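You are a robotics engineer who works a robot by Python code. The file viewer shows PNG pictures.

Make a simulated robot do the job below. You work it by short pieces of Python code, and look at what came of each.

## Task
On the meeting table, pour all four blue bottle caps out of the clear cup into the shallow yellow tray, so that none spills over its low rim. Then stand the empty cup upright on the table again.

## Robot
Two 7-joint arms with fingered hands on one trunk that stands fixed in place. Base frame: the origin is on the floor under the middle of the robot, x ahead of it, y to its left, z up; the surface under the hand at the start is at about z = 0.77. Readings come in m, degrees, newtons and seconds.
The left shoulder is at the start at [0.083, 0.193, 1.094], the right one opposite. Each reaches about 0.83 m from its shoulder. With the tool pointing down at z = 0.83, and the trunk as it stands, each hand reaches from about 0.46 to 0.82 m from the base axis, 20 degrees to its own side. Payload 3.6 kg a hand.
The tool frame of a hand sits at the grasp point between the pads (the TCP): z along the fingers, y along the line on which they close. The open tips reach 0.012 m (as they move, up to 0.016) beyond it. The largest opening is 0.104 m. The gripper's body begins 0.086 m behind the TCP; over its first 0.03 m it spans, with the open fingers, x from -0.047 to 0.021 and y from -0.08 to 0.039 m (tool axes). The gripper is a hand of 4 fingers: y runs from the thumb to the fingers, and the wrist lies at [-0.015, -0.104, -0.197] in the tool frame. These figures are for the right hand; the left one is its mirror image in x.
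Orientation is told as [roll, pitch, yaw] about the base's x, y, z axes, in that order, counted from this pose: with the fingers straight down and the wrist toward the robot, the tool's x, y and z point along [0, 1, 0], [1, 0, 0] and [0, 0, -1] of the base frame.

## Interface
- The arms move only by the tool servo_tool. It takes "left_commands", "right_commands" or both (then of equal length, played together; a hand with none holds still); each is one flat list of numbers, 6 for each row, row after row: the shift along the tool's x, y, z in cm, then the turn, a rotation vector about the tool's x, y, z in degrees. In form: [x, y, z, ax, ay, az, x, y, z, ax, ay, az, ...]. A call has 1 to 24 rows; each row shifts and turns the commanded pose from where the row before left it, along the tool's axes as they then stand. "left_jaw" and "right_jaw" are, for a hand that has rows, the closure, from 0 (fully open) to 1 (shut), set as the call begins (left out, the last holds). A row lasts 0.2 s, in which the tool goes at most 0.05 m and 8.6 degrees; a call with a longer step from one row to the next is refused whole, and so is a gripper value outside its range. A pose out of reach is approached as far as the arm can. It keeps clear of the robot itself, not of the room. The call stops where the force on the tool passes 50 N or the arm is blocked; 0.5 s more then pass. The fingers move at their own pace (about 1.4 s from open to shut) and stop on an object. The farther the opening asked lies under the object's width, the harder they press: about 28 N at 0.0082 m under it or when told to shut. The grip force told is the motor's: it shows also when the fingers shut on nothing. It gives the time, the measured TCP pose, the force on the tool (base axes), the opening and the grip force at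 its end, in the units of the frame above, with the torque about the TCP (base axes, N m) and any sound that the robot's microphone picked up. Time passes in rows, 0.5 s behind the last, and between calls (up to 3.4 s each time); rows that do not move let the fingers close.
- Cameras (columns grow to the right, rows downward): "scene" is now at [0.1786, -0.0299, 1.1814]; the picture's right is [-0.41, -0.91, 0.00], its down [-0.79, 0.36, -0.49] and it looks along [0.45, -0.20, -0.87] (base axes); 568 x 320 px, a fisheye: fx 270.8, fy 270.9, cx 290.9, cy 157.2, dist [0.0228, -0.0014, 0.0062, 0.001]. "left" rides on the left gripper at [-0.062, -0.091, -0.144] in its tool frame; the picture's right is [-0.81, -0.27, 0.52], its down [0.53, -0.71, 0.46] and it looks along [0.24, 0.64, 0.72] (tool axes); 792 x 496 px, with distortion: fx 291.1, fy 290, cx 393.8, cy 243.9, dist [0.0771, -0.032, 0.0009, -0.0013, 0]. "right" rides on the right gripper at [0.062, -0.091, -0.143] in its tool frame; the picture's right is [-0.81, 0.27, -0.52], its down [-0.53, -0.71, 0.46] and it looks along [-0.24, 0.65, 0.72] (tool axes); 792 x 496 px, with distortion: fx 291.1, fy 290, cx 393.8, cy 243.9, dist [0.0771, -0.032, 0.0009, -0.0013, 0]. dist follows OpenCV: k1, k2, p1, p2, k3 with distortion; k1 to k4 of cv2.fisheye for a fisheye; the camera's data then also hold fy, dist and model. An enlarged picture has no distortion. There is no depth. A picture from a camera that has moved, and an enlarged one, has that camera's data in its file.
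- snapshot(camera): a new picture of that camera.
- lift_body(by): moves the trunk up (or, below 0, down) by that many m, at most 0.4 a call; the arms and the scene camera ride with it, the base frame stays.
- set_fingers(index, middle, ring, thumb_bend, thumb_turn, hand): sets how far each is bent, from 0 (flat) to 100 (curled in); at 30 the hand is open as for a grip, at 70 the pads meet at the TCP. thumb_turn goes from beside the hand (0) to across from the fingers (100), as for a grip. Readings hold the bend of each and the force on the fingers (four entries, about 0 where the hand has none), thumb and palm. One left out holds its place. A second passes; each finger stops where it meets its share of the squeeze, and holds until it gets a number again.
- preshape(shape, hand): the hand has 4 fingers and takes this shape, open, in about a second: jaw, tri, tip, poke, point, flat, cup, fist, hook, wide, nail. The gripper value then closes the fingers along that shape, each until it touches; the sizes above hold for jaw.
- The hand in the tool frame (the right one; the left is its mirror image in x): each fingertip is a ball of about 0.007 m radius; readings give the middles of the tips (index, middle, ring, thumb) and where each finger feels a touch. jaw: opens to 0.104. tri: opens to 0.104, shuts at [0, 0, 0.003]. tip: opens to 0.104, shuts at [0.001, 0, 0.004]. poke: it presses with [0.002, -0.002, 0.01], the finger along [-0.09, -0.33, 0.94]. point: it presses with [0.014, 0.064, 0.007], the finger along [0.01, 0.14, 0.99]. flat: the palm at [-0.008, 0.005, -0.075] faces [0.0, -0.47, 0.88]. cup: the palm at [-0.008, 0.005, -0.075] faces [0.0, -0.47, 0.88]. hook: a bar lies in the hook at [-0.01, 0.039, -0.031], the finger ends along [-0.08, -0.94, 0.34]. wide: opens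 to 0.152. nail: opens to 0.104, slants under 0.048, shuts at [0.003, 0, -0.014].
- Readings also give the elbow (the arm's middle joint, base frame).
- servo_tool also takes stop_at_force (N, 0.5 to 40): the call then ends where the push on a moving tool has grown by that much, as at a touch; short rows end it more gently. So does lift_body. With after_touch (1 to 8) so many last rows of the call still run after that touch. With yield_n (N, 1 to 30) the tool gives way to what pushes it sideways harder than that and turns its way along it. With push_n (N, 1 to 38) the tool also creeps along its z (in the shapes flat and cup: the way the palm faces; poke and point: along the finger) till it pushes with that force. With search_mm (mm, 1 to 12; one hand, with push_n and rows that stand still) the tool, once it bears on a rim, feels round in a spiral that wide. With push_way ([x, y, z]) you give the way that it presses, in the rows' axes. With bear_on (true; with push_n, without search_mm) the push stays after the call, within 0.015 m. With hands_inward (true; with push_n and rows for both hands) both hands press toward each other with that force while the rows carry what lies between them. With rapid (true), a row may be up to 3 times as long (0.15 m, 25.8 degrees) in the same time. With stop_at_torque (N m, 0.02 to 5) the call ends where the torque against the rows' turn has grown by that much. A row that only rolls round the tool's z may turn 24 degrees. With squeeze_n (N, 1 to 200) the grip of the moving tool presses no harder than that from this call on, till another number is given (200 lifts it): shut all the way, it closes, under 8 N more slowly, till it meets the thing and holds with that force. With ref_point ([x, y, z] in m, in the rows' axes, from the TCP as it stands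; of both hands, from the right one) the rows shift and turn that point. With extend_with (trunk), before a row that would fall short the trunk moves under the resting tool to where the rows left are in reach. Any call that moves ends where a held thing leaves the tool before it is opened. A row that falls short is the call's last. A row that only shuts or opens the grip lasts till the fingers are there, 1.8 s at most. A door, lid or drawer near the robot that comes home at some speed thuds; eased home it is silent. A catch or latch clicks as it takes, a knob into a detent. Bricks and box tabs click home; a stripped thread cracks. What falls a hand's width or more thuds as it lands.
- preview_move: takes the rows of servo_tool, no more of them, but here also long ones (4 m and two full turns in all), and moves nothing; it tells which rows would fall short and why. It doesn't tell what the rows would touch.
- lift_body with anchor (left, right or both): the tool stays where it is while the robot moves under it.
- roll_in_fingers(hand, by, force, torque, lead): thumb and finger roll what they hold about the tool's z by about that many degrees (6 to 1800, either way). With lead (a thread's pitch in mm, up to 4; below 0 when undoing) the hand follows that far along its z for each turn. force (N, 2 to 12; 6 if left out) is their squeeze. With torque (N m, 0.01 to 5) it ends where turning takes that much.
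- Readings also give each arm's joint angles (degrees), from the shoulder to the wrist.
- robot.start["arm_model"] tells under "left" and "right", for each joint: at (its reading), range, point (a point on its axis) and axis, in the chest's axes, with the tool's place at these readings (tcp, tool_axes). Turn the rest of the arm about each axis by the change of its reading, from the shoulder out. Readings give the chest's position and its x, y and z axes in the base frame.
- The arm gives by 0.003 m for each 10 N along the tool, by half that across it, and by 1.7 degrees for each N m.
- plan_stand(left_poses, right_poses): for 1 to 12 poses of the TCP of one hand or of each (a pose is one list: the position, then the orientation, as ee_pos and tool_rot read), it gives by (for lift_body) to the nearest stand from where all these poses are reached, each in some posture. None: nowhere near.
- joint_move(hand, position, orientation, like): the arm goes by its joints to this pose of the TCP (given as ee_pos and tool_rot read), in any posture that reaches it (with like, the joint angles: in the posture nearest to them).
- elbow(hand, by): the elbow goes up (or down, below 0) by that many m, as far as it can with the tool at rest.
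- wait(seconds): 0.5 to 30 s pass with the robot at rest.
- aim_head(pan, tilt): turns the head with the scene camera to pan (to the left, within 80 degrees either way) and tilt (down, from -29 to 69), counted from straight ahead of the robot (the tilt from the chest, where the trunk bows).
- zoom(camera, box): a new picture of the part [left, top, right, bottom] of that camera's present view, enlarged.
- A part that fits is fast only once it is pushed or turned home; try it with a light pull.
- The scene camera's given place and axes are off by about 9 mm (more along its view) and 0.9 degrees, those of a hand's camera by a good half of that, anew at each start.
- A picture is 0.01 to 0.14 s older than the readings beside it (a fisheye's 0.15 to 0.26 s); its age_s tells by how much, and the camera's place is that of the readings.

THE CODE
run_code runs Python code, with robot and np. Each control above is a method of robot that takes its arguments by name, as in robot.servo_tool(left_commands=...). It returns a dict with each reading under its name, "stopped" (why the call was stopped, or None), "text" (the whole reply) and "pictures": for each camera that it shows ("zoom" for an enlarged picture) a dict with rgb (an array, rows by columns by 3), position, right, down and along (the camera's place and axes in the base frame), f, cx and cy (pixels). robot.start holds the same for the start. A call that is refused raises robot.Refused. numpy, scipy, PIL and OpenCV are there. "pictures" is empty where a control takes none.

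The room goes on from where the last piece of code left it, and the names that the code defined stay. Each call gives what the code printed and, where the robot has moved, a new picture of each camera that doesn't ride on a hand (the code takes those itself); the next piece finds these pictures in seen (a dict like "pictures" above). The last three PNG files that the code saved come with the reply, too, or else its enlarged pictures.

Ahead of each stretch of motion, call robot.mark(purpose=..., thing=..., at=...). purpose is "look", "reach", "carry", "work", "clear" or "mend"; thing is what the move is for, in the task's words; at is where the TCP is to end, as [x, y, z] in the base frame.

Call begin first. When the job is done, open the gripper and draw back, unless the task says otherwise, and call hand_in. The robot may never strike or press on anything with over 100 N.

Request:
begin()

```text
The code runs in /workdir/runs/start0.
t: 0.0
left_ee_pos: [0.584, 0.1032, 1.1129]
left_tool_rot: [0.1, 0.0, 0.0]
left_ft_force: [-0.4, 0.5, -0.1]
left_moment: [0.01, 0.0, -0.01]
left_finger_gap: 0.1037
left_grasp_force: 0.0
left_shape: jaw
left_bend: [30.0, 30.0, 30.0, 30.0, 97.0]
left_finger forces: [0.0, 0.1, 0.0, 0.1, 0.0, 0.0]
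left_fingertips: [[-0.006, 0.0579, 0.0034], [0.0107, 0.0592, 0.0051], [0.0271, 0.0605, 0.0002], [0.0005, -0.0598, 0.0023]]
left_joint angles: [120.5, 22.2, -42.6, 92.0, 50.6, -115.2, 45.0]
left_elbow: [0.3822, 0.2914, 1.1016]
right_ee_pos: [0.5049, -0.2674, 1.1579]
right_tool_rot: [0.0, 0.0, 0.1]
right_ft_force: [0.4, 0.7, 0.2]
right_moment: [-0.04, -0.04, 0.02]
right_finger_gap: 0.1036
right_grasp_force: 0.1
right_shape: jaw
right_bend: [30.0, 30.0, 30.0, 30.0, 97.0]
right_finger forces: [0.1, 0.1, 0.0, 0.0, 0.0, 0.0]
right_fingertips: [[0.0063, 0.0575, 0.0022], [-0.0115, 0.0592, 0.004], [-0.0279, 0.0593, -0.0005], [0.0008, -0.0591, 0.0014]]
right_joint angles: [126.8, 51.6, -40.7, 102.7, -106.3, 114.8, -141.4]
right_elbow: [0.2898, -0.4271, 1.1296]
trunk travel left (down, up): [-0.325, 0.211]
chest position: [0.0666, 0.0004, 1.1055]
chest axes: [[0.8388, 0.0003, -0.5444], [-0.0004, 1.0, 0.0], [0.5444, 0.0002, 0.8388]]
head pan, tilt: [-24.5, 60.4]
at 0 s; pictures: scene
```

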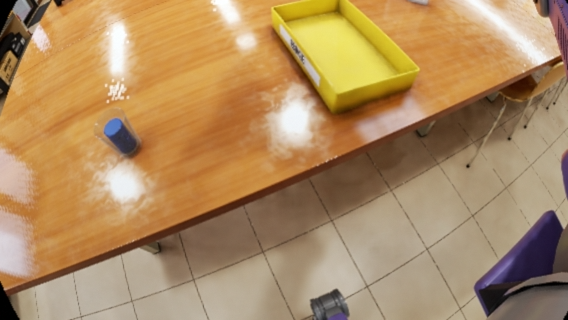

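```python
from PIL import Image
import cv2
print(robot.start.keys())
print(robot.start['text'])
print(robot.start['arm_model'])
S0=robot.snapshot(camera='scene')
p=S0['pictures']['scene']; print({k:v for k,v in p.items() if k!='rgb'})
Image.fromarray(p['rgb']).resize((1704,960),Image.LANCZOS).save('scene0.png')
L0=robot.snapshot(camera='left'); R0=robot.snapshot(camera='right')
for n,r in (('left',L0),('right',R0)):
    p=r['pictures'][n]; print({k:v for k,v in p.items() if k!='rgb'})
    Image.fromarray(p['rgb']).save(n+'0.png')
```

```text
dict_keys(['stopped', 'text', 't', 'left_ee_pos', 'left_tool_rot', 'left_ft_force', 'left_moment', 'left_finger_gap', 'left_grasp_force', 'left_shape', 'left_bend', 'left_finger forces', 'left_fingertips', 'left_joint angles', 'left_elbow', 'right_ee_pos', 'right_tool_rot', 'right_ft_force', 'right_moment', 'right_finger_gap', 'right_grasp_force', 'right_shape', 'right_bend', 'right_finger forces', 'right_fingertips', 'right_joint angles', 'right_elbow', 'trunk travel left (down, up)', 'chest position', 'chest axes', 'head pan, tilt', 'pictures', 'arm_model'])
t: 0.0
left_ee_pos: [0.584, 0.1032, 1.1129]
left_tool_rot: [0.1, 0.0, 0.0]
left_ft_force: [-0.4, 0.5, -0.1]
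left_moment: [0.01, 0.0, -0.01]
left_finger_gap: 0.1037
left_grasp_force: 0.0
left_shape: jaw
left_bend: [30.0, 30.0, 30.0, 30.0, 97.0]
left_finger forces: [0.0, 0.1, 0.0, 0.1, 0.0, 0.0]
left_fingertips: [[-0.006, 0.0579, 0.0034], [0.0107, 0.0592, 0.0051], [0.0271, 0.0605, 0.0002], [0.0005, -0.0598, 0.0023]]
left_joint angles: [120.5, 22.2, -42.6, 92.0, 50.6, -115.2, 45.0]
left_elbow: [0.3822, 0.2914, 1.1016]
right_ee_pos: [0.5049, -0.2674, 1.1579]
right_tool_rot: [0.0, 0.0, 0.1]
right_ft_force: [0.4, 0.7, 0.2]
right_moment: [-0.04, -0.04, 0.02]
right_finger_gap: 0.1036
right_grasp_force: 0.1
right_shape: jaw
right_bend: [30.0, 30.0, 30.0, 30.0, 97.0]
right_finger forces: [0.1, 0.1, 0.0, 0.0, 0.0, 0.0]
right_fingertips: [[0.0063, 0.0575, 0.0022], [-0.0115, 0.0592, 0.004], [-0.0279, 0.0593, -0.0005], [0.0008, -0.0591, 0.0014]]
right_joint angles: [126.8, 51.6, -40.7, 102.7, -106.3, 114.8, -141.4]
right_elbow: [0.2898, -0.4271, 1.1296]
trunk travel left (down, up): [-0.325, 0.211]
chest position: [0.0666, 0.0004, 1.1055]
chest axes: [[0.8388, 0.0003, -0.5444], [-0.0004, 1.0, 0.0], [0.5444, 0.0002, 0.8388]]
head pan, tilt: [-24.5, 60.4]
{'left': {'at': [120.49, 22.22, -42.65, 92.01, 50.61, -115.17, 45.02], 'range': [[-66.0, 170.0], [-23.0, 147.0], [-147.0, 147.0], [2.0, 144.0], [-164.0, 164.0], [-115.0, 115.0], [-172.0, 172.0]], 'point': [[0.02, 0.1246, 0.0], [0.02, 0.1926, 0.0], [0.0947, 0.228, 0.044], [0.2645, 0.2923, 0.1688], [0.2709, 0.2437, 0.2521], [0.2356, 0.1183, 0.3984], [0.2873, 0.1183, 0.3795]], 'axis': [[0.0, -1.0, 0.0], [-0.5073, 0.0, 0.8618], [-0.7978, -0.3781, -0.4697], [0.5834, -0.6809, -0.4427], [0.1803, 0.6401, -0.7468], [-0.2418, -0.7071, -0.6644], [-0.9396, -0.0003, 0.3423]], 'slides': [False, False, False, False, False, False, False], 'tcp': [0.4306, 0.1034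, 0.2898], 'tool_axes': [[-0.0004, 1.0, -0.0002], [0.8388, 0.0004, 0.5444], [0.5444, 0.0, -0.8388]]}, 'right': {'at': [126.79, 51.59, -40.69, 102.65, -106.29, 114.84, -141.37], 'range': [[-66.0, 170.0], [-23.0, 147.0], [-147.0, 147.0], [2.0, 144.0], [-164.0, 164.0], [-115.0, 115.0], [-172.0, 172.0]], 'point': [[0.02, -0.1246, 0.0], [0.02, -0.1926, 0.0], [0.0666, -0.266, 0.0348], [0.1739, -0.4253, 0.1427], [0.1737, -0.3927, 0.2338], [0.1438, -0.2817, 0.3923], [0.1955, -0.2817, 0.3735]], 'axis': [[0.0, -1.0, 0.0], [0.5989, 0.0, -0.8008], [0.4976, -0.7835, 0.3721], [-0.8662, -0.4711, 0.1663], [-0.1529, 0.5669, 0.8095], [-0.2135, 0.7808, -0.5871], [0.9399, 0.0002, -0.3415]], 'slides': [False, False, False, False, False, False, False], 'tcp': [0.3388, -0.2667, 0.2838], 'tool_axes': [[-0.0004, 1.0, -0.0004], [0.8384, 0.0006, 0.5451], [0.5451, -0.0001, -0.8384]]}}
{'position': array([ 0.1786, -0.0299,  1.1814]), 'right': array([-0.4142, -0.9102,  0.    ]), 'down': array([-0.7918,  0.3603, -0.4932]), 'along': array([ 0.4489, -0.2043, -0.8699]), 'f': 270.8, 'cx': 290.9, 'cy': 157.2, 'fy': 270.9, 'dist': array([ 0.0228, -0.0014,  0.0062,  0.001 ]), 'model': 'fisheye', 'age_s': 0.249}
{'position': array([0.4947, 0.0405, 1.2565]), 'right': array([-0.2734, -0.8111, -0.5171]), 'down': array([-0.7146,  0.5311, -0.4552]), 'along': array([ 0.6439,  0.2451, -0.7248]), 'f': 291.1, 'cx': 393.8, 'cy': 243.9, 'fy': 290.0, 'dist': array([ 0.0771, -0.032 ,  0.0009, -0.0013,  0.    ]), 'model': 'radial', 'age_s': 0.031}
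{'position': array([ 0.4142, -0.2036,  1.303 ]), 'right': array([ 0.2743, -0.8097,  0.5189]), 'down': array([-0.7119, -0.5337, -0.4564]), 'along': array([ 0.6465, -0.2441, -0.7228]), 'f': 291.1, 'cx': 393.8, 'cy': 243.9, 'fy': 290.0, 'dist': array([ 0.0771, -0.032 ,  0.0009, -0.0013,  0.    ]), 'model': 'radial', 'age_s': 0.024}
at 0 s; pictures: scene0.png, left0.png, right0.png
```

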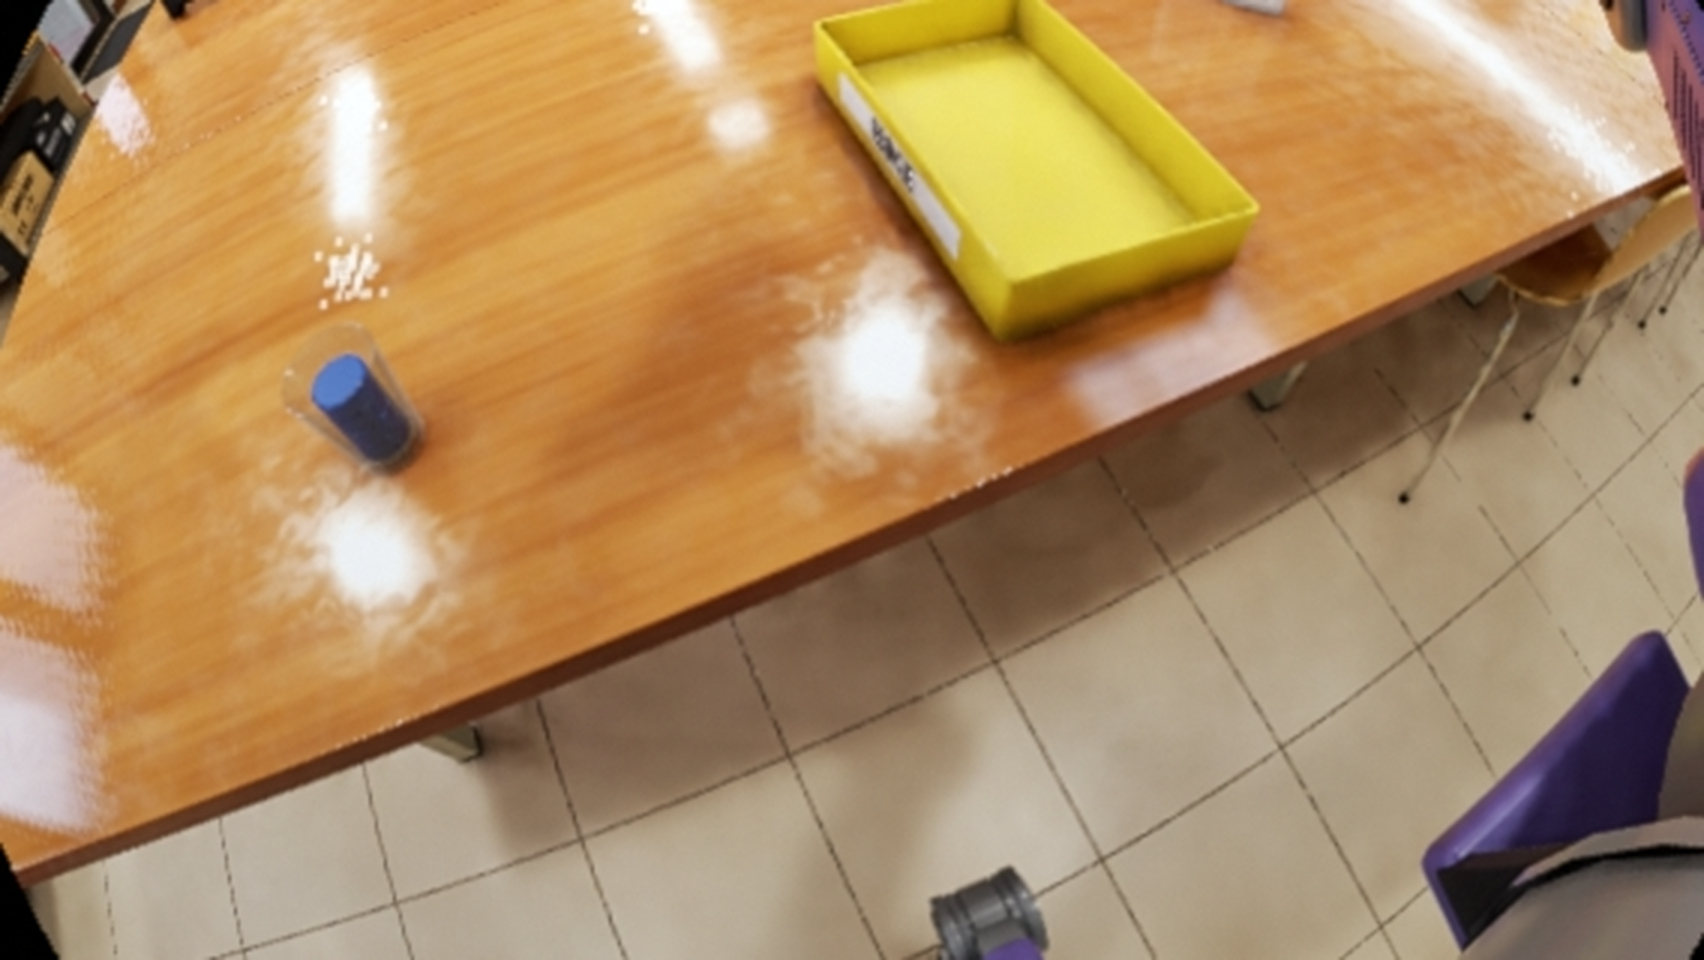

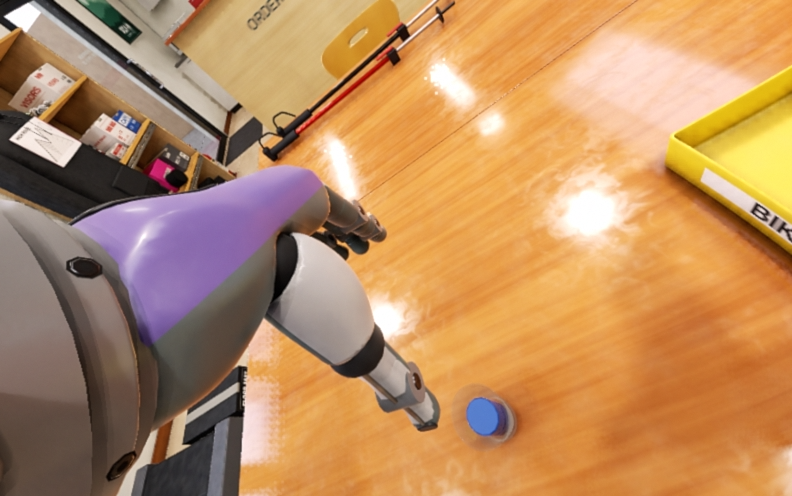

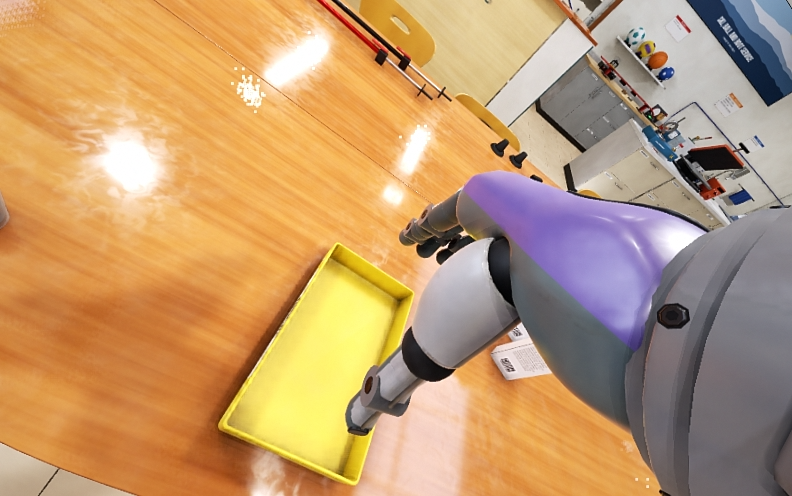

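```python
Z1=robot.zoom(camera='scene',box=[80,90,160,170])
Z2=robot.zoom(camera='left',box=[440,368,536,464])
Z3=robot.zoom(camera='scene',box=[260,0,430,120])
for i,z in enumerate((Z1,Z2,Z3)):
    p=z['pictures']['zoom']; print(p['rgb'].shape,{k:v for k,v in p.items() if k!='rgb'})
    Image.fromarray(p['rgb']).save(f'z{i}.png')
```

```text
(568, 568, 3) {'position': array([ 0.1786, -0.0299,  1.1814]), 'right': array([-0.4142, -0.9102,  0.    ]), 'down': array([-0.7918,  0.3603, -0.4932]), 'along': array([ 0.4489, -0.2043, -0.8699]), 'f': 1214.7, 'cx': 1202.1, 'cy': 439.5, 'age_s': 0.249}
(498, 792, 3) {'position': array([0.4947, 0.0405, 1.2565]), 'right': array([-0.2734, -0.8111, -0.5171]), 'down': array([-0.7146,  0.5311, -0.4552]), 'along': array([ 0.6439,  0.2451, -0.7248]), 'f': 1574.5, 'cx': -100.9, 'cy': -656.4, 'age_s': 0.031}
(568, 568, 3) {'position': array([ 0.1786, -0.0299,  1.1814]), 'right': array([-0.4142, -0.9102,  0.    ]), 'down': array([-0.7918,  0.3603, -0.4932]), 'along': array([ 0.4489, -0.2043, -0.8699]), 'f': 743.8, 'cx': 95.2, 'cy': 602.3, 'age_s': 0.249}
at 0 s; pictures: z0.png, z1.png, z2.png
```

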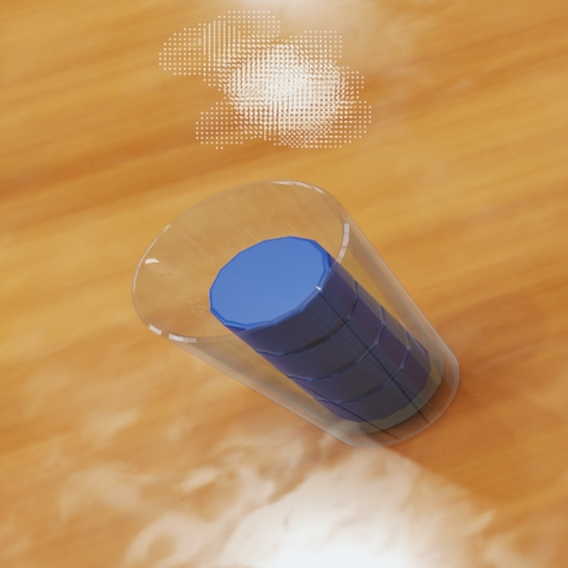

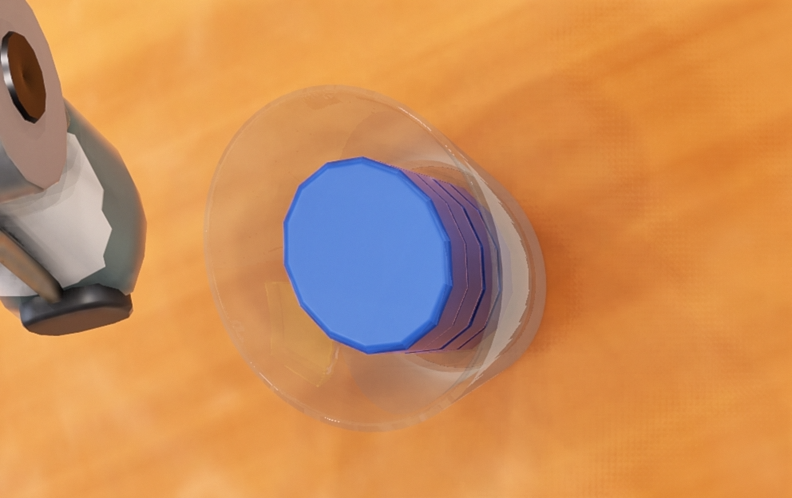

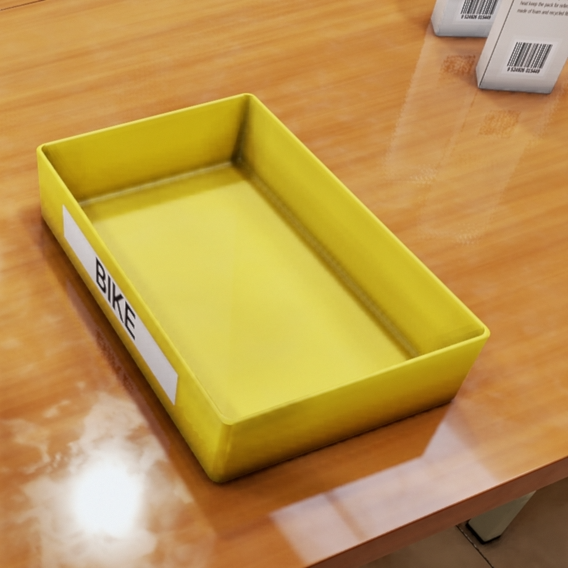

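```python
from scipy.spatial.transform import Rotation as Rot
from scipy.optimize import least_squares
def camR(p): return np.array([p['right'],p['down'],p['along']]).T
def ray(p,u,v):
    fy=p.get('fy',p['f'])
    K=np.array([[p['f'],0,p['cx']],[0,fy,p['cy']],[0,0,1.]])
    pt=np.array([[[u,v]]],float)
    if 'dist' in p and p.get('model')=='fisheye':
        x,y=cv2.fisheye.undistortPoints(pt,K,np.array(p['dist'],float))[0,0]
    elif 'dist' in p:
        x,y=cv2.undistortPointsIter(pt,K,np.array(p['dist'],float),None,None,(3,100,1e-9))[0,0]
    else: x,y=(u-p['cx'])/p['f'],(v-p['cy'])/fy
    d=camR(p)@np.array([x,y,1]); return np.array(p['position'],float),d/np.linalg.norm(d)
def proj(p,P):
    P=np.atleast_2d(P); q=(P-p['position'])@camR(p)
    fy=p.get('fy',p['f'])
    K=np.array([[p['f'],0,p['cx']],[0,fy,p['cy']],[0,0,1.]])
    if 'dist' in p and p.get('model')=='fisheye':
        return cv2.fisheye.projectPoints(q[:,None,:].copy(),np.zeros(3),np.zeros(3),K,np.array(p['dist'],float))[0][:,0]
    if 'dist' in p:
        return cv2.projectPoints(q.copy(),np.zeros(3),np.zeros(3),K,np.array(p['dist'],float))[0][:,0]
    return np.c_[p['f']*q[:,0]/q[:,2]+p['cx'],fy*q[:,1]/q[:,2]+p['cy']]
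def onz(p,u,v,z):
    o,d=ray(p,u,v); return o+d*(z-o[2])/d[2]
def tri(*rs):
    A=np.zeros((3,3));b=np.zeros(3)
    for o,d in rs:
        M=np.eye(3)-np.outer(d,d);A+=M;b+=M@o
    P=np.linalg.solve(A,b)
    return P,[round(float(np.linalg.norm(np.cross(P-o,d))),4) for o,d in rs]
z1,z2,z3=[z['pictures']['zoom'] for z in (Z1,Z2,Z3)]
l0=L0['pictures']['left'];r0=R0['pictures']['right'];s0=S0['pictures']['scene']
print('cap top',tri(ray(z1,271,283),ray(z2,368,255)))
print('rim c',tri(ray(z1,241,261),ray(z2,353,258)))
# tray rim corners
print('far left',tri(ray(z3,39,148),ray(r0,337,243),ray(l0,670,136)))
print('far left sc-r',tri(ray(z3,39,148),ray(r0,337,243)))
print('far left l-r',tri(ray(l0,670,136),ray(r0,337,243)))
print('far right',tri(ray(z3,249,94),ray(r0,414,292)))
print('near left',tri(ray(z3,227,423),ray(r0,219,427)))
print('near right',tri(ray(z3,490,334),ray(r0,356,484)))
print('bottom near left',onz(z3,218,482,.77),onz(z3,452,401,.77), onz(l0,666,166,.77))
for uv in [(20,293),(150,246),(300,179),(450,110),(560,58)]: print(onz(s0,*uv,.77))
print('cup base',onz(z1,397,385,.77),onz(z2,455,275,.77))
```

```text
cap top (array([0.54848749, 0.15732546, 0.83806142]), [0.0029, 0.0029])
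rim c (array([0.54710673, 0.15742447, 0.85242229]), [0.0034, 0.0034])
far left (array([ 0.76287429, -0.24756003,  0.83022033]), [0.0056, 0.0073, 0.0049])
far left sc-r (array([ 0.75288911, -0.24714098,  0.839864  ]), [0.0052, 0.0052])
far left l-r (array([ 0.77407318, -0.25502211,  0.8091288 ]), [0.0018, 0.0018])
far right (array([ 0.74343105, -0.43295656,  0.84746235]), [0.0034, 0.0034])
near left (array([ 0.43585007, -0.2380693 ,  0.83872027]), [0.0021, 0.0021])
near right (array([ 0.43221899, -0.43232243,  0.84051978]), [0.0002, 0.0002])
bottom near left [ 0.44340371 -0.24485784  0.77      ] [ 0.4380913  -0.44242333  0.77      ] [ 0.75916292 -0.24191027  0.77      ]
[0.33187466 0.48925681 0.77      ]
[0.33436307 0.15275543 0.77      ]
[ 0.34641887 -0.12301553  0.77      ]
[ 0.35400097 -0.4998602   0.77      ]
[ 0.35977674 -1.30641241  0.77      ]
cup base [0.54690047 0.15586832 0.77      ] [0.54623765 0.15333559 0.77      ]
at 0 s; pictures: none, as the robot has not moved
```

```python
from PIL import ImageDraw
rim1=[(132,290),(137,262),(160,230),(200,200),(245,184),(285,180),(320,188),(343,210),(348,235),(338,265),(318,290),(195,341),(160,335),(140,316)]
rim2=[(205,235),(212,185),(240,130),(285,95),(330,85),(380,96),(430,130),(470,178),(495,240),(501,290),(490,350),(455,400),(380,431),(330,421),(270,385),(222,310)]
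base1=[(459,370),(455,395),(440,420),(415,438),(385,446),(360,443)]
base2=[(547,290),(543,255),(527,215),(540,325),(520,355)]
for z in (0.84,0.85,0.86,0.87):
  for nm,p,pts in (('sc',z1,rim1),('l',z2,rim2)):
    P=np.array([onz(p,u,v,z) for u,v in pts])[:,:2]
    r=least_squares(lambda a:np.linalg.norm(P-a[:2],axis=1)-a[2],[.55,.15,.03])
    print(z,nm,r.x.round(4),np.std(r.fun).round(4))
for z in (0.76,0.77,):
  for nm,p,pts in (('sc',z1,base1),('l',z2,base2)):
    P=np.array([onz(p,u,v,z) for u,v in pts])[:,:2]
    r=least_squares(lambda a:np.linalg.norm(P-a[:2],axis=1)-a[2],[.55,.15,.03])
    print('base',z,nm,r.x.round(4),np.std(r.fun).round(4))
cap2=[(284,248),(297,195),(327,166),(362,157),(403,170),(436,203),(453,250),(452,293),(438,323),(410,347),(368,354),(327,339),(297,302)]
cap1=[(209,297),(216,272),(238,251),(268,239),(298,236),(322,245),(332,263),(322,289),(290,315),(250,329),(222,322)]
for z in (0.83,0.84):
  for nm,p,pts in (('sc',z1,cap1),('l',z2,cap2)):
    P=np.array([onz(p,u,v,z) for u,v in pts])[:,:2]
    r=least_squares(lambda a:np.linalg.norm(P-a[:2],axis=1)-a[2],[.55,.15,.03])
    print('cap',z,nm,r.x.round(4),np.std(r.fun).round(4))
```

```text
0.84 sc [0.5629 0.1682 0.0357] 0.0003
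0.84 l [0.5516 0.1584 0.0346] 0.0004
0.85 sc [0.5516 0.1624 0.0347] 0.0002
0.85 l [0.5503 0.1555 0.0338] 0.0004
0.86 sc [0.5403 0.1566 0.0336] 0.0002
0.86 l [0.5489 0.1527 0.0329] 0.0004
0.87 sc [0.5291 0.1508 0.0326] 0.0002
0.87 l [0.5475 0.1499 0.0321] 0.0004
base 0.76 sc [0.5509 0.1607 0.0241] 0.0004
base 0.76 l [0.5505 0.1566 0.0257] 0.0001
base 0.77 sc [0.5421 0.1561 0.0235] 0.0004
base 0.77 l [0.5494 0.1542 0.0252] 0.0001
cap 0.83 sc [0.5586 0.1653 0.0207] 0.0004
cap 0.83 l [0.5506 0.1568 0.0204] 0.0003
cap 0.84 sc [0.5478 0.1597 0.0201] 0.0004
cap 0.84 l [0.5493 0.1541 0.0199] 0.0003
at 0 s; pictures: none, as the robot has not moved
```

```python
AM=robot.start['arm_model']
R00=np.array([[0,1,0],[1,0,0],[0,0,-1.]]).T
def rpy2R(r): return Rot.from_euler('xyz',r,degrees=True).as_matrix()@R00
def R2rpy(R): return Rot.from_matrix(R@R00.T).as_euler('xyz',degrees=True)
CH=np.array(robot.start['chest position']);CA=np.array(robot.start['chest axes']).T
def fk(q,side='left',full=False):
    m=AM[side];R=np.eye(3);t=np.zeros(3);pts=[]
    for i in range(7):
        a=np.array(m['axis'][i]);a/=np.linalg.norm(a);p=np.array(m['point'][i])
        pts.append(CH+CA@(R@p+t))
        Ri=Rot.from_rotvec(a*np.radians(q[i]-m['at'][i])).as_matrix()
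        t=t+R@(p-Ri@p);R=R@Ri
    P=CH+CA@(R@np.array(m['tcp'])+t);RR=CA@R@np.array(m['tool_axes']).T
    return (P,RR,pts) if full else (P,RR)
q0=np.array(AM['left']['at']);print(fk(q0,full=True))
def ik(P,R,qs,side='left',w=0.02):
    rg=np.array(AM[side]['range']);qs=np.clip(qs,rg[:,0]+.01,rg[:,1]-.01)
    def f(q):
        p,r=fk(q,side)
        return np.r_[(p-P)*1000,Rot.from_matrix(r@R.T).as_rotvec()*200,(q-qs)*w]
    s=least_squares(f,qs,bounds=(rg[:,0],rg[:,1]))
    return s.x,np.linalg.norm(s.fun[:6])
def graspR(h,t):
    h,t=np.radians([h,t])
    z=np.array([np.cos(h)*np.cos(t),np.sin(h)*np.cos(t),-np.sin(t)]);y=np.array([-np.sin(h),np.cos(h),0]);return np.array([np.cross(y,z),y,z]).T
def rv(axis,deg): return Rot.from_rotvec(np.array(axis,float)/np.linalg.norm(axis)*np.radians(deg)).as_matrix()
def rows_from(P,R,poses):
    out=[]
    for p,r in poses:
        out+=list(R.T@(p-P)*100)+list(np.degrees(Rot.from_matrix(R.T@r).as_rotvec()));P,R=p,r
    return [float(x) for x in out]
def interp(a,b,n):
    w=Rot.from_matrix(b[1]@a[1].T).as_rotvec()
    return [(a[0]+(b[0]-a[0])*s,Rot.from_rotvec(w*s).as_matrix()@a[1]) for s in np.linspace(0,1,n+1)[1:]]
P0=np.array(robot.start['left_ee_pos']);RS=rpy2R(robot.start['left_tool_rot'])
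CUP=np.array([0.549,0.155,0.825])
np.set_printoptions(precision=3,suppress=True,linewidth=160)
for h,hp,phi in [(-50,-70,-45),(-60,-75,-45),(-60,-60,-45),(-70,-80,-45)]:
    Rg=graspR(h,15);pre=CUP-0.09*Rg[:,2]
    Rp=graspR(hp,15);d=np.radians(hp+phi);ax=[-np.sin(d),np.cos(d),0]
    T=np.array([0.62,-0.29,0.89])
    W=[(P0,RS),(pre,Rg),(CUP,Rg),(CUP+[0,0,.1],Rg),(T+[0,0.03,.03],Rp),(T,rv(ax,70)@Rp),(T,rv(ax,135)@Rp)]
    q=q0.copy();print(h,hp,phi)
    for a,b in zip(W[:-1],W[1:]):
        e=0
        for p,r in interp(a,b,8):
            q,ee=ik(p,r,q);e=max(e,ee)
        print('  ',q.round(0),round(e,1),fk(q,full=True)[2][3],fk(q,full=True)[2][5])
    print(robot.preview_move(left_commands=rows_from(P0,RS,W[1:]))['text'])
```

```text
(array([0.58551304, 0.10398714, 1.1141656 ]), array([[-8.44400000e-04,  9.99956640e-01,  1.15439036e-17],
       [ 9.99999840e-01,  7.60520000e-04, -4.44000000e-06],
       [ 5.00000000e-05, -1.15439036e-17, -9.99956800e-01]]), [array([0.08332616, 0.125006  , 1.094612  ]), array([0.08329896, 0.193006  , 1.094612  ]), array([0.16989676, 0.22843721, 1.09085252]), array([0.3802404 , 0.29281311, 1.10309564]), array([0.43097668, 0.24423169, 1.16948352]), array([0.48106292, 0.11885036, 1.31141728]), array([0.51413972, 0.11886209, 1.26741848])])
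-50 -70 -45
   [ 12.  23.  12. 129.  39. -31.  69.] 0.0 [0.007 0.318 0.818] [0.288 0.303 0.885]
   [ 24.  11.   2. 120.  26. -33.  67.] 0.0 [0.065 0.251 0.787] [0.344 0.237 0.862]
   [ 33.  10.   4. 132.  22. -55.  74.] 0.0 [0.113 0.249 0.788] [0.344 0.237 0.962]
   [ 62. -23. -32.  79. -12. -38.  90.] 0.0 [0.241 0.057 0.861] [ 0.455 -0.113  0.957]
   [ 82. -23. -63.  62. -34. -57.  76.] 0.0 [0.301 0.047 0.923] [ 0.423 -0.212  0.962]
   [ 93. -23. -90.  55. -36. -64.  44.] 22.7 [0.322 0.044 0.957] [ 0.397 -0.232  0.914]
left hand would fall short: row 6 (row 6: joint 2 at its end (1 is at the shoulder); short by 0.002 m and 43.0 degrees; no clear posture reaches the last pose from here; it does with the tool turned by [-5.0, 2.0, -14.0] degrees about the base axes; with extend_with the robot looks for a place from which the rows are in reach)
left fingertips at the last pose, as now bent (base frame): [[0.648, -0.336, 0.915], [0.651, -0.327, 0.929], [0.649, -0.319, 0.944], [0.597, -0.245, 0.861]]
-60 -75 -45
   [ 18.  23.  17. 120.  67. -39.  44.] 0.0 [0.038 0.325 0.814] [0.318 0.346 0.885]
   [ 27.  13.   6. 115.  50. -38.  47.] 0.0 [0.081 0.265 0.79 ] [0.361 0.271 0.862]
   [ 36.  13.   9. 128.  41. -57.  62.] 0.0 [0.126 0.266 0.793] [0.361 0.271 0.962]
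   [ 63. -23. -29.  78.   0. -37.  77.] 0.0 [0.245 0.058 0.862] [ 0.469 -0.099  0.957]
   [ 76. -23. -55.  65. -34. -49.  66.] 0.0 [0.287 0.049 0.905] [ 0.431 -0.195  0.962]
   [ 93. -23. -90.  54. -37. -61.  45.] 10.6 [0.322 0.044 0.957] [ 0.401 -0.23   0.911]
left hand would fall short: row 6 (row 6: joint 2 at its end (1 is at the shoulder); short by 0.001 m and 23.0 degrees; the last pose is in reach with the trunk moved by -0.1 m; with extend_with the robot looks for a place from which the rows are in reach)
left fingertips at the last pose, as now bent (base frame): [[0.644, -0.339, 0.915], [0.647, -0.329, 0.929], [0.646, -0.321, 0.944], [0.601, -0.243, 0.861]]
-60 -60 -45
   [ 18.  23.  17. 120.  67. -39.  44.] 0.0 [0.038 0.325 0.814] [0.318 0.346 0.885]
   [ 27.  13.   6. 115.  50. -38.  47.] 0.0 [0.081 0.265 0.79 ] [0.361 0.271 0.862]
   [ 36.  13.   9. 128.  41. -57.  62.] 0.0 [0.126 0.266 0.793] [0.361 0.271 0.962]
   [ 63. -23. -40.  78. -32. -44. 114.] 0.0 [0.243 0.054 0.863] [ 0.432 -0.144  0.957]
   [101. -23. -90.  57. -12. -72. 100.] 9.2 [0.339 0.044 0.992] [ 0.412 -0.234  0.963]
   [ 93. -23. -90.  57. -34. -70.  43.] 47.4 [0.323 0.044 0.957] [ 0.391 -0.234  0.918]
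left hand would fall short: row 5, 6 (row 5: joint 2 at its end (1 is at the shoulder); short by 0.005 m and 7.0 degrees; no clear posture reaches the last pose from here; it does with the tool turned by [-11.0, 2.0, -28.0] degrees about the base axes; with extend_with the robot looks for a place from which the rows are in reach)
left fingertips at the last pose, as now bent (base frame): [[0.656, -0.331, 0.915], [0.657, -0.321, 0.929], [0.653, -0.314, 0.944], [0.59, -0.25, 0.861]]
-70 -80 -45
   [ 27.  22.  20. 110.  80. -53.  28.] 0.0 [0.083 0.32  0.808] [0.355 0.384 0.885]
   [ 32.  14.   9. 109.  67. -48.  32.] 0.0 [0.105 0.273 0.792] [0.384 0.302 0.862]
   [ 39.  17.  11. 121.  58. -59.  51.] 0.0 [0.143 0.289 0.802] [0.384 0.302 0.962]
   [ 64. -23. -26.  77.  12. -37.  65.] 0.0 [0.251 0.059 0.866] [ 0.483 -0.087  0.957]
   [ 73. -23. -49.  67. -30. -42.  55.] 0.0 [0.278 0.051 0.894] [ 0.44  -0.179  0.962]
   [ 87. -23. -81.  54. -46. -53.  40.] 0.0 [0.309 0.045 0.936] [ 0.406 -0.227  0.909]
every row is in reach
left fingertips at the last pose, as now bent (base frame): [[0.64, -0.34, 0.915], [0.644, -0.331, 0.929], [0.643, -0.323, 0.944], [0.606, -0.242, 0.861]]
at 0 s; pictures: scene
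```

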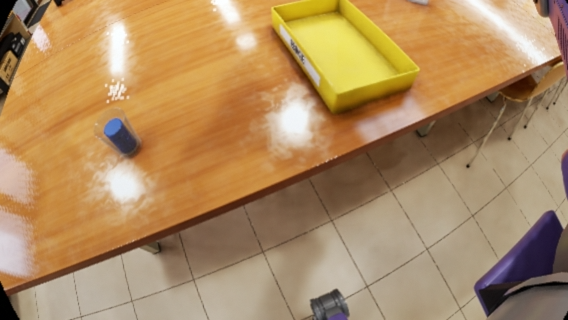

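```python
def graspRr(h,t):
    h,t=np.radians([h,t])
    z=np.array([np.cos(h)*np.cos(t),np.sin(h)*np.cos(t),-np.sin(t)]);y=np.array([np.sin(h),-np.cos(h),0]);return np.array([np.cross(y,z),y,z]).T
qr0=np.array(AM['right']['at'])
PR0=np.array(robot.start['right_ee_pos']);RR0=rpy2R(robot.start['right_tool_rot'])
for h,hp,phi,T in [(70,20,45,[.58,-.37,.89]),(80,30,45,[.60,-.37,.89]),(80,45,45,[.60,-.37,.89]),(70,10,40,[.57,-.36,.89]),(70,40,30,[.58,-.37,.89])]:
    Rg=graspRr(h,15);pre=CUP-0.09*Rg[:,2]
    Rp=graspRr(hp,15);d=np.radians(hp+phi);ax=[-np.sin(d),np.cos(d),0]
    T=np.array(T)
    W=[(PR0,RR0),(pre,Rg),(CUP,Rg),(CUP+[0,0,.1],Rg),(T+[0,0.0,.04],Rp),(T,rv(ax,70)@Rp),(T,rv(ax,140)@Rp)]
    q=qr0.copy();print(h,hp,phi)
    for a,b in zip(W[:-1],W[1:]):
        e=0
        for p,r in interp(a,b,8):
            q,ee=ik(p,r,q,'right');e=max(e,ee)
        F=fk(q,'right',full=True)[2]
        print('  ',q.round(0),round(e,1),F[3],F[5])
    print(robot.preview_move(right_commands=rows_from(PR0,RR0,W[1:]))['text'])
```

```text
70 20 45
   [  31.   -4.  -21.  117. -164.   41. -118.] 0.1 [ 0.098 -0.162  0.783] [ 0.355 -0.074  0.885]
   [  32.  -23.  -17.  100. -164.   34. -137.] 2.2 [ 0.109 -0.063  0.81 ] [0.386 0.006 0.86 ]
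   [  40.  -23.  -17.  110. -164.   49. -131.] 22.4 [ 0.144 -0.062  0.816] [ 0.399 -0.013  0.944]
   [  62.  -21.   52.  123. -164.   64. -147.] 21.0 [ 0.246 -0.104  0.842] [ 0.361 -0.339  0.965]
   [  39.    8.   27.  120. -164.   49. -172.] 65.2 [ 0.142 -0.251  0.792] [ 0.36  -0.352  0.953]
   [ 138.   33. -147.  108. -164.  106.  -97.] 110.8 [ 0.35 -0.35  1.14] [ 0.443 -0.188  0.919]
right hand would fall short: row 2, 3, 4, 5, 6 (row 2: the arm would meet the robot's body; short by 0.043 m and 0.0 degrees; another posture of the arm reaches the last pose; with extend_with the robot looks for a place from which the rows are in reach)
right fingertips at the last pose, as now bent (base frame): [[0.634, -0.359, 0.911], [0.629, -0.366, 0.926], [0.621, -0.368, 0.942], [0.529, -0.382, 0.863]]
80 30 45
   [  50.   23.  -39.  111. -157.   30.  -92.] 0.0 [ 0.19  -0.295  0.819] [ 0.397 -0.104  0.885]
   [  50.    5.  -39.   98. -164.   29. -100.] 0.0 [ 0.195 -0.2    0.802] [ 0.412 -0.018  0.862]
   [  55.    0.  -34.  109. -164.   48. -100.] 0.0 [ 0.221 -0.177  0.813] [ 0.412 -0.018  0.962]
   [  37.   26.   19.  115. -155.   47.  -97.] 0.0 [ 0.132 -0.337  0.821] [ 0.379 -0.377  0.967]
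   [  42.   12.   23.  116. -164.   49. -172.] 37.1 [ 0.157 -0.27   0.8  ] [ 0.385 -0.352  0.959]
   [ 141.   34. -147.  107. -164.   98. -100.] 103.8 [ 0.347 -0.352  1.152] [ 0.457 -0.193  0.937]
right hand would fall short: row 5, 6 (row 5: joint 5, 7 at its end (1 is at the shoulder); short by 0.022 m and 39.0 degrees; another posture of the arm reaches the last pose; with extend_with the robot looks for a place from which the rows are in reach)
right fingertips at the last pose, as now bent (base frame): [[0.651, -0.35, 0.911], [0.647, -0.357, 0.926], [0.64, -0.361, 0.942], [0.552, -0.391, 0.863]]
80 45 45
   [  50.   23.  -39.  111. -157.   30.  -92.] 0.0 [ 0.19  -0.295  0.819] [ 0.397 -0.104  0.885]
   [  50.    5.  -39.   98. -164.   29. -100.] 0.0 [ 0.195 -0.2    0.802] [ 0.412 -0.018  0.862]
   [  55.    0.  -34.  109. -164.   48. -100.] 0.0 [ 0.221 -0.177  0.813] [ 0.412 -0.018  0.962]
   [  33.   46.   14.  106. -123.   33. -107.] 0.0 [ 0.111 -0.423  0.885] [ 0.389 -0.434  0.967]
   [  37.   32.   11.  115. -164.   43. -153.] 0.0 [ 0.129 -0.363  0.835] [ 0.389 -0.357  0.962]
   [  50.   71.  -21.  116. -164.   40. -172.] 91.2 [ 0.143 -0.483  0.994] [ 0.403 -0.356  1.012]
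right hand would fall short: row 6 (row 6: joint 5, 7 at its end (1 is at the shoulder); short by 0.002 m and 59.0 degrees; another posture of the arm reaches the last pose; with extend_with the robot looks for a place from which the rows are in reach)
right fingertips at the last pose, as now bent (base frame): [[0.644, -0.337, 0.911], [0.642, -0.346, 0.926], [0.637, -0.351, 0.942], [0.56, -0.403, 0.863]]
70 10 40
   [  31.   -4.  -21.  117. -164.   41. -118.] 0.1 [ 0.098 -0.162  0.783] [ 0.355 -0.074  0.885]
   [  32.  -23.  -17.  100. -164.   34. -137.] 2.2 [ 0.109 -0.063  0.81 ] [0.386 0.006 0.86 ]
   [  40.  -23.  -17.  110. -164.   49. -131.] 22.4 [ 0.144 -0.062  0.816] [ 0.399 -0.013  0.944]
   [  55.  -23.   47.  125. -164.   53. -143.] 25.4 [ 0.212 -0.09   0.828] [ 0.35  -0.316  0.945]
   [  40.    4.   31.  124. -164.   55. -172.] 107.8 [ 0.144 -0.228  0.789] [ 0.344 -0.351  0.958]
   [ 132.   32. -138.  101. -157.  114. -102.] 118.9 [ 0.359 -0.341  1.115] [ 0.468 -0.162  0.915]
right hand would fall short: row 2, 3, 4, 5, 6 (row 2: the arm would meet the robot's body; short by 0.043 m and 0.0 degrees; another posture of the arm reaches the last pose; with extend_with the robot looks for a place from which the rows are in reach)
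right fingertips at the last pose, as now bent (base frame): [[0.625, -0.367, 0.909], [0.619, -0.373, 0.924], [0.611, -0.373, 0.939], [0.517, -0.354, 0.866]]
70 40 30
   [  31.   -4.  -21.  117. -164.   41. -118.] 0.1 [ 0.098 -0.162  0.783] [ 0.355 -0.074  0.885]
   [  32.  -23.  -17.  100. -164.   34. -137.] 2.2 [ 0.109 -0.063  0.81 ] [0.386 0.006 0.86 ]
   [  40.  -23.  -17.  110. -164.   49. -131.] 22.4 [ 0.144 -0.062  0.816] [ 0.399 -0.013  0.944]
   [  47.    9.   38.  113. -135.   65. -134.] 14.5 [ 0.18  -0.261  0.805] [ 0.364 -0.415  0.967]
   [ 154.   69. -143.  120. -164.   63.  -66.] 5.8 [ 0.204 -0.478  1.141] [ 0.406 -0.31   1.018]
   [ 141.   37. -147.  110. -162.  101. -102.] 2.6 [ 0.339 -0.365  1.15 ] [ 0.442 -0.2    0.937]
right hand would fall short: row 2, 3, 4, 5, 6 (row 2: the arm would meet the robot's body; short by 0.043 m and 0.0 degrees; another posture of the arm reaches the last pose; with extend_with the robot looks for a place from which the rows are in reach)
right fingertips at the last pose, as now bent (base frame): [[0.637, -0.366, 0.903], [0.633, -0.374, 0.918], [0.628, -0.376, 0.935], [0.525, -0.375, 0.871]]
at 0 s; pictures: scene
```

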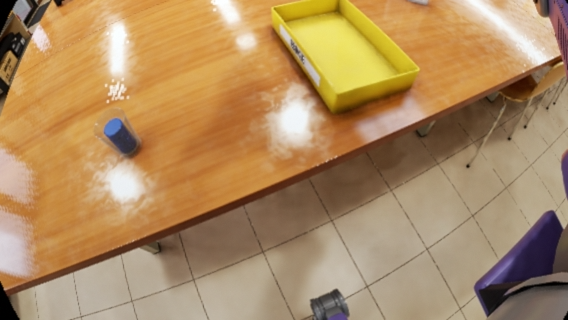

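```python
TILT=15; RIMZ=0.854; RR=0.0336
def pour_pose(hd,phi,theta,lip,tilt=TILT,above=RIMZ-0.825):
    Rp=graspR(hd-phi,tilt);a=np.radians(hd);d=np.array([np.cos(a),np.sin(a),0]);ax=[-d[1],d[0],0]
    Q=rv(ax,theta)
    return np.array(lip)-Q@(d*RR+np.array([0,0,above])),Q@Rp
rg=np.array(AM['left']['range'])
def ikm(P,R,qs,side='left'):
    rg=np.array(AM[side]['range']);qs=np.clip(qs,rg[:,0]+.01,rg[:,1]-.01)
    def f(q):
        p,r=fk(q,side);m=np.minimum(q-rg[:,0],rg[:,1]-q)
        return np.r_[(p-P)*1000,Rot.from_matrix(r@R.T).as_rotvec()*200,(q-qs)*0.003,0.05*np.maximum(0,20-m)]
    s=least_squares(f,qs,bounds=(rg[:,0],rg[:,1]))
    return s.x,np.linalg.norm(s.fun[:6])
Rg=graspR(-65,15)
for lip in ([.62,-.32,.835],[.58,-.32,.835]):
 for hd in (-135,-150,-165):
  for phi in (-40,-50):
    q=np.array([63,-20,-26,77,12,-37,65.]);s=''
    W=[(CUP-0.09*Rg[:,2],Rg),(CUP,Rg),(CUP+[0,0,.1],Rg)]
    for th in (20,80,110,140):
        l=np.array(lip)+[0,0,0.09*max(0,np.cos(np.radians(th)))]
        p,r=pour_pose(hd,phi,th,l);W.append((p,r))
        q,e=ikm(p,r,q);F=fk(q,full=True)[2]
        if th in(20,140): s+=f'\n    {th} {q.round(0)} e{e:.1f} el{F[3]} wr{F[5]}'
    print(lip,hd,phi,s,'\n   ',robot.preview_move(left_commands=rows_from(P0,RS,W))['text'].split('\n')[0][:150])
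```

```text
[0.62, -0.32, 0.835] -135 -40 
    20 [103.  -7. -80.  52.  45. -13.  83.] e0.0 el[0.372 0.127 0.993] wr[ 0.55  -0.1    0.966]
    140 [ 93. -23. -90.  52. -38. -48.  41.] e10.3 el[0.322 0.044 0.956] wr[ 0.41  -0.227  0.906] 
    left hand would fall short: row 7 (row 7: joint 2 at its end (1 is at the shoulder); short by 0.011 m and 15.0 degrees; the last pose is in reach with
[0.62, -0.32, 0.835] -135 -50 
    20 [ 97.  -7. -76.  59.   2. -23. 119.] e0.0 el[0.361 0.127 0.966] wr[ 0.518 -0.117  0.954]
    140 [ 91. -22. -91.  49. -55. -42.  56.] e0.0 el[0.319 0.049 0.946] wr[ 0.421 -0.213  0.88 ] 
    every row is in reach
[0.62, -0.32, 0.835] -150 -40 
    20 [107. -23. -69.  11. 136. -32. -23.] e6.0 el[0.353 0.047 1.028] wr[ 0.601 -0.088  0.967]
    140 [ 95. -16. -90.  57. -42. -34.  47.] e0.0 el[0.341 0.079 0.957] wr[ 0.437 -0.189  0.903] 
    left hand would fall short: row 4 (row 4: joint 2 at its end (1 is at the shoulder); short by 0.009 m and 1.0 degrees; another posture of the arm reac
[0.62, -0.32, 0.835] -150 -50 
    20 [101. -13. -73.  38. 111. -12.   7.] e0.0 el[0.363 0.098 0.99 ] wr[ 0.574 -0.097  0.954]
    140 [  93.  -14.  -91.   55.  111.   28. -106.] e0.0 el[0.341 0.092 0.948] wr[ 0.456 -0.165  0.88 ] 
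    every row is in reach
[0.62, -0.32, 0.835] -165 -40 
    20 [106. -23. -52.  11. 118. -41. -26.] e44.9 el[0.355 0.05  1.032] wr[ 0.607 -0.081  0.975]
    140 [  97.  -10.  -91.   58.  113.   16. -106.] e0.0 el[0.356 0.11  0.964] wr[ 0.477 -0.146  0.903] 
    left hand would fall short: row 4, 5 (row 4: the arm is stretched; short by 0.065 m and 8.0 degrees; another posture of the arm reaches the last pose;
[0.62, -0.32, 0.835] -165 -50 
    20 [106. -23. -67.  11. 141. -34. -30.] e24.4 el[0.352 0.047 1.024] wr[ 0.6   -0.087  0.96 ]
    140 [  74.  -20.  -42.   50.  119.  -22. -161.] e0.0 el[0.29  0.069 0.894] wr[ 0.501 -0.128  0.88 ] 
    left hand would fall short: row 4, 5 (row 4: joint 2 at its end (1 is at the shoulder); short by 0.035 m and 4.0 degrees; another posture of the arm r
[0.58, -0.32, 0.835] -135 -40 
    20 [ 92.  -4. -67.  67.  29. -25.  84.] e0.0 el[0.354 0.143 0.945] wr[ 0.51  -0.1    0.966]
    140 [ 89. -23. -90.  59. -38. -55.  36.] e2.8 el[0.313 0.044 0.942] wr[ 0.37  -0.237  0.904] 
    every row is in reach
[0.58, -0.32, 0.835] -135 -50 
    20 [ 89.  -5. -69.  72.  -0. -31. 111.] e0.0 el[0.345 0.139 0.93 ] wr[ 0.478 -0.117  0.954]
    140 [ 88. -19. -91.  61. -51. -48.  47.] e0.0 el[0.316 0.065 0.929] wr[ 0.381 -0.213  0.88 ] 
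    every row is in reach
[0.58, -0.32, 0.835] -150 -40 
    20 [100.  -9. -72.  45. 107. -22.  10.] e0.0 el[0.368 0.117 0.987] wr[ 0.569 -0.09   0.966]
    140 [ 92. -14. -91.  68. -38. -40.  39.] e0.0 el[0.338 0.092 0.942] wr[ 0.397 -0.189  0.903] 
    every row is in reach
[0.58, -0.32, 0.835] -150 -50 
    20 [ 99.  -5. -77.  58.  51. -11.  71.] e0.0 el[0.367 0.139 0.973] wr[ 0.534 -0.097  0.954]
    140 [ 91. -10. -91.  66. -59. -32.  59.] e0.0 el[0.338 0.108 0.933] wr[ 0.416 -0.165  0.88 ] 
    every row is in reach
[0.58, -0.32, 0.835] -165 -40 
    20 [107. -23. -70.  11. 139. -44. -28.] e19.6 el[0.353 0.047 1.03 ] wr[ 0.602 -0.088  0.97 ]
    140 [  97.   -7.  -94.   70.  130.   24. -123.] e0.0 el[0.359 0.127 0.961] wr[ 0.437 -0.146  0.903] 
    left hand would fall short: row 4, 5 (row 4: the arm is stretched; short by 0.029 m and 4.0 degrees; another posture of the arm reaches the last pose;
[0.58, -0.32, 0.835] -165 -50 
    20 [104. -19. -72.  20. 143. -33. -27.] e0.1 el[0.357 0.065 1.011] wr[ 0.593 -0.093  0.954]
    140 [  72.  -13.  -55.   64.  121.  -11. -154.] e0.0 el[0.284 0.101 0.872] wr[ 0.461 -0.128  0.88 ] 
    every row is in reach
at 0 s; pictures: scene
```

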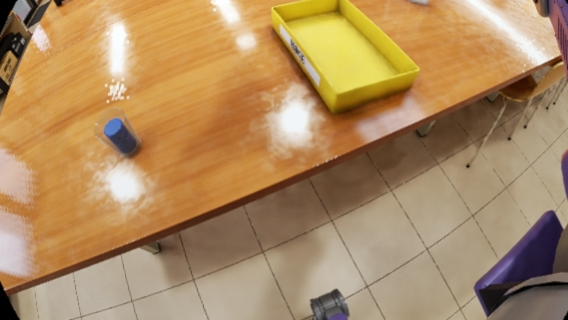

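```python
def ang(Ra,Rb): return np.degrees(np.linalg.norm(Rot.from_matrix(Ra.T@Rb).as_rotvec()))
def timed(dense,v=0.035,w=7.0,ein=True,eout=True,n=None):
    ds=[0]+[np.hypot(np.linalg.norm(b[0]-a[0])/v,ang(a[1],b[1])/w) for a,b in zip(dense[:-1],dense[1:])]
    s=np.cumsum(ds);L=s[-1]
    N=n or int(np.ceil(L+ein*1+eout*1))
    wts=np.ones(N)
    if N>=4:
        if ein: wts[0]=.35;wts[1]=.72
        if eout: wts[-1]=.3;wts[-2]=min(wts[-2],.7)
    t=np.cumsum(wts)/wts.sum()*L;out=[]
    for x in t:
        i=min(max(np.searchsorted(s,x),1),len(s)-1);f=np.clip((x-s[i-1])/max(s[i]-s[i-1],1e-9),0,1)
        a,b=dense[i-1],dense[i]
        out.append((a[0]+(b[0]-a[0])*f,Rot.from_rotvec(Rot.from_matrix(b[1]@a[1].T).as_rotvec()*f).as_matrix()@a[1]))
    return out
def bez(pts,s):
    pts=[np.array(p,float) for p in pts]
    while len(pts)>1: pts=[a+(b-a)*s for a,b in zip(pts[:-1],pts[1:])]
    return pts[0]
def slerp(Ra,Rb,s): return Rot.from_rotvec(Rot.from_matrix(Rb@Ra.T).as_rotvec()*s).as_matrix()@Ra
def cur(r): return np.array(r['left_ee_pos']),rpy2R(r['left_tool_rot'])
def show(r):
    print('stopped',r['stopped']);print('\n'.join(l for l in r['text'].split('\n') if not l.startswith('right')))
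# hand as spheres (tool frame)
SPH=[([0,-.038,.005],.009),([0,-.05,-.03],.014),([0,-.055,-.07],.02),([0,-.05,-.1],.03),([0,.038,.005],.009),([.027,.038,0],.009),([.027,.055,-.04],.014),([-.006,.055,-.04],.014),([.015,0,-.09],.04),([.015,-.06,-.14],.045),([.015,-.104,-.197],.055),([-.062,-.091,-.144],.03)]
def clear_tray(p,R,zr=0.835):
    x0,x1,y0,y1=.434,.76,-.435,-.24;out=[]
    for c,r in SPH:
        c=p+R@np.array(c)
        ins=x0<c[0]<x1 and y0<c[1]<y1
        dh=min(c[0]-x0,x1-c[0],c[1]-y0,y1-c[1]) if ins else np.hypot(max(x0-c[0],0,c[0]-x1),max(y0-c[1],0,c[1]-y1))
        out.append(min(np.hypot(dh,max(0,c[2]-zr)),c[2]-.775)-r)
    return np.round(min(out),3),int(np.argmin(out))
def pour_at(th,lip=(0.60,-0.325,0.835),**k):
    f=min(th/130,1)
    hd=-122+(-148+122)*f; phi=-55+(-37+55)*f
    l=np.array(lip)+[0,0,0.10*max(0,np.cos(np.radians(min(th,100)*0.9)))**1.3]
    return pour_pose(hd,phi,th,l,**k)
q=np.array([63,-20,-26,77,12,-37,65.]);W=[(CUP-0.09*Rg[:,2],Rg),(CUP,Rg),(CUP+[0,0,.1],Rg)]
for th in range(0,151,15):
    p,r=pour_at(th);W.append((p,r));q,e=ikm(p,r,q);F=fk(q,full=True)[2]
    print(th,p,q.round(0),round(e,1),F[5],clear_tray(p,r))
print(robot.preview_move(left_commands=rows_from(P0,RS,W))['text'])
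```

```text
0 [ 0.618 -0.297  0.906] [ 90. -10. -76.  69. -16. -47. 153.] 0.0 [ 0.446 -0.158  0.943] (np.float64(0.042), 6)
15 [ 0.623 -0.292  0.912] [102.  -7. -89.  70.  -9. -47. 150.] 0.0 [ 0.458 -0.148  0.956] (np.float64(0.059), 5)
30 [ 0.627 -0.291  0.913] [105.  -6. -91.  70.  -7. -44. 136.] 0.0 [ 0.467 -0.143  0.965] (np.float64(0.068), 1)
45 [ 0.629 -0.292  0.908] [106.  -7. -91.  68.  -6. -41. 121.] 0.0 [ 0.473 -0.144  0.969] (np.float64(0.058), 1)
60 [ 0.629 -0.295  0.9  ] [106.  -8. -91.  66.  -6. -39. 105.] 0.0 [ 0.474 -0.149  0.968] (np.float64(0.047), 1)
75 [ 0.627 -0.3    0.889] [104. -10. -91.  64.  -8. -38.  90.] 0.0 [ 0.469 -0.158  0.961] (np.float64(0.035), 1)
90 [ 0.622 -0.306  0.878] [102. -12. -91.  63. -12. -38.  76.] 0.0 [ 0.46 -0.17  0.95] (np.float64(0.027), 1)
105 [ 0.615 -0.313  0.875] [101. -14. -90.  62. -16. -39.  63.] 0.0 [ 0.447 -0.183  0.943] (np.float64(0.019), 11)
120 [ 0.607 -0.32   0.879] [ 99. -16. -90.  62. -21. -40.  50.] 0.0 [ 0.431 -0.195  0.936] (np.float64(-0.0), 11)
135 [ 0.597 -0.327  0.879] [ 95. -17. -90.  61. -31. -41.  40.] 0.0 [ 0.414 -0.205  0.919] (np.float64(-0.024), 11)
150 [ 0.588 -0.333  0.877] [ 90. -20. -90.  58. -44. -42.  34.] 0.0 [ 0.398 -0.215  0.891] (np.float64(-0.027), 11)
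every row is in reach
left fingertips at the last pose, as now bent (base frame): [[0.59, -0.39, 0.89], [0.594, -0.386, 0.906], [0.593, -0.382, 0.923], [0.592, -0.277, 0.86]]
at 0 s; pictures: scene
```

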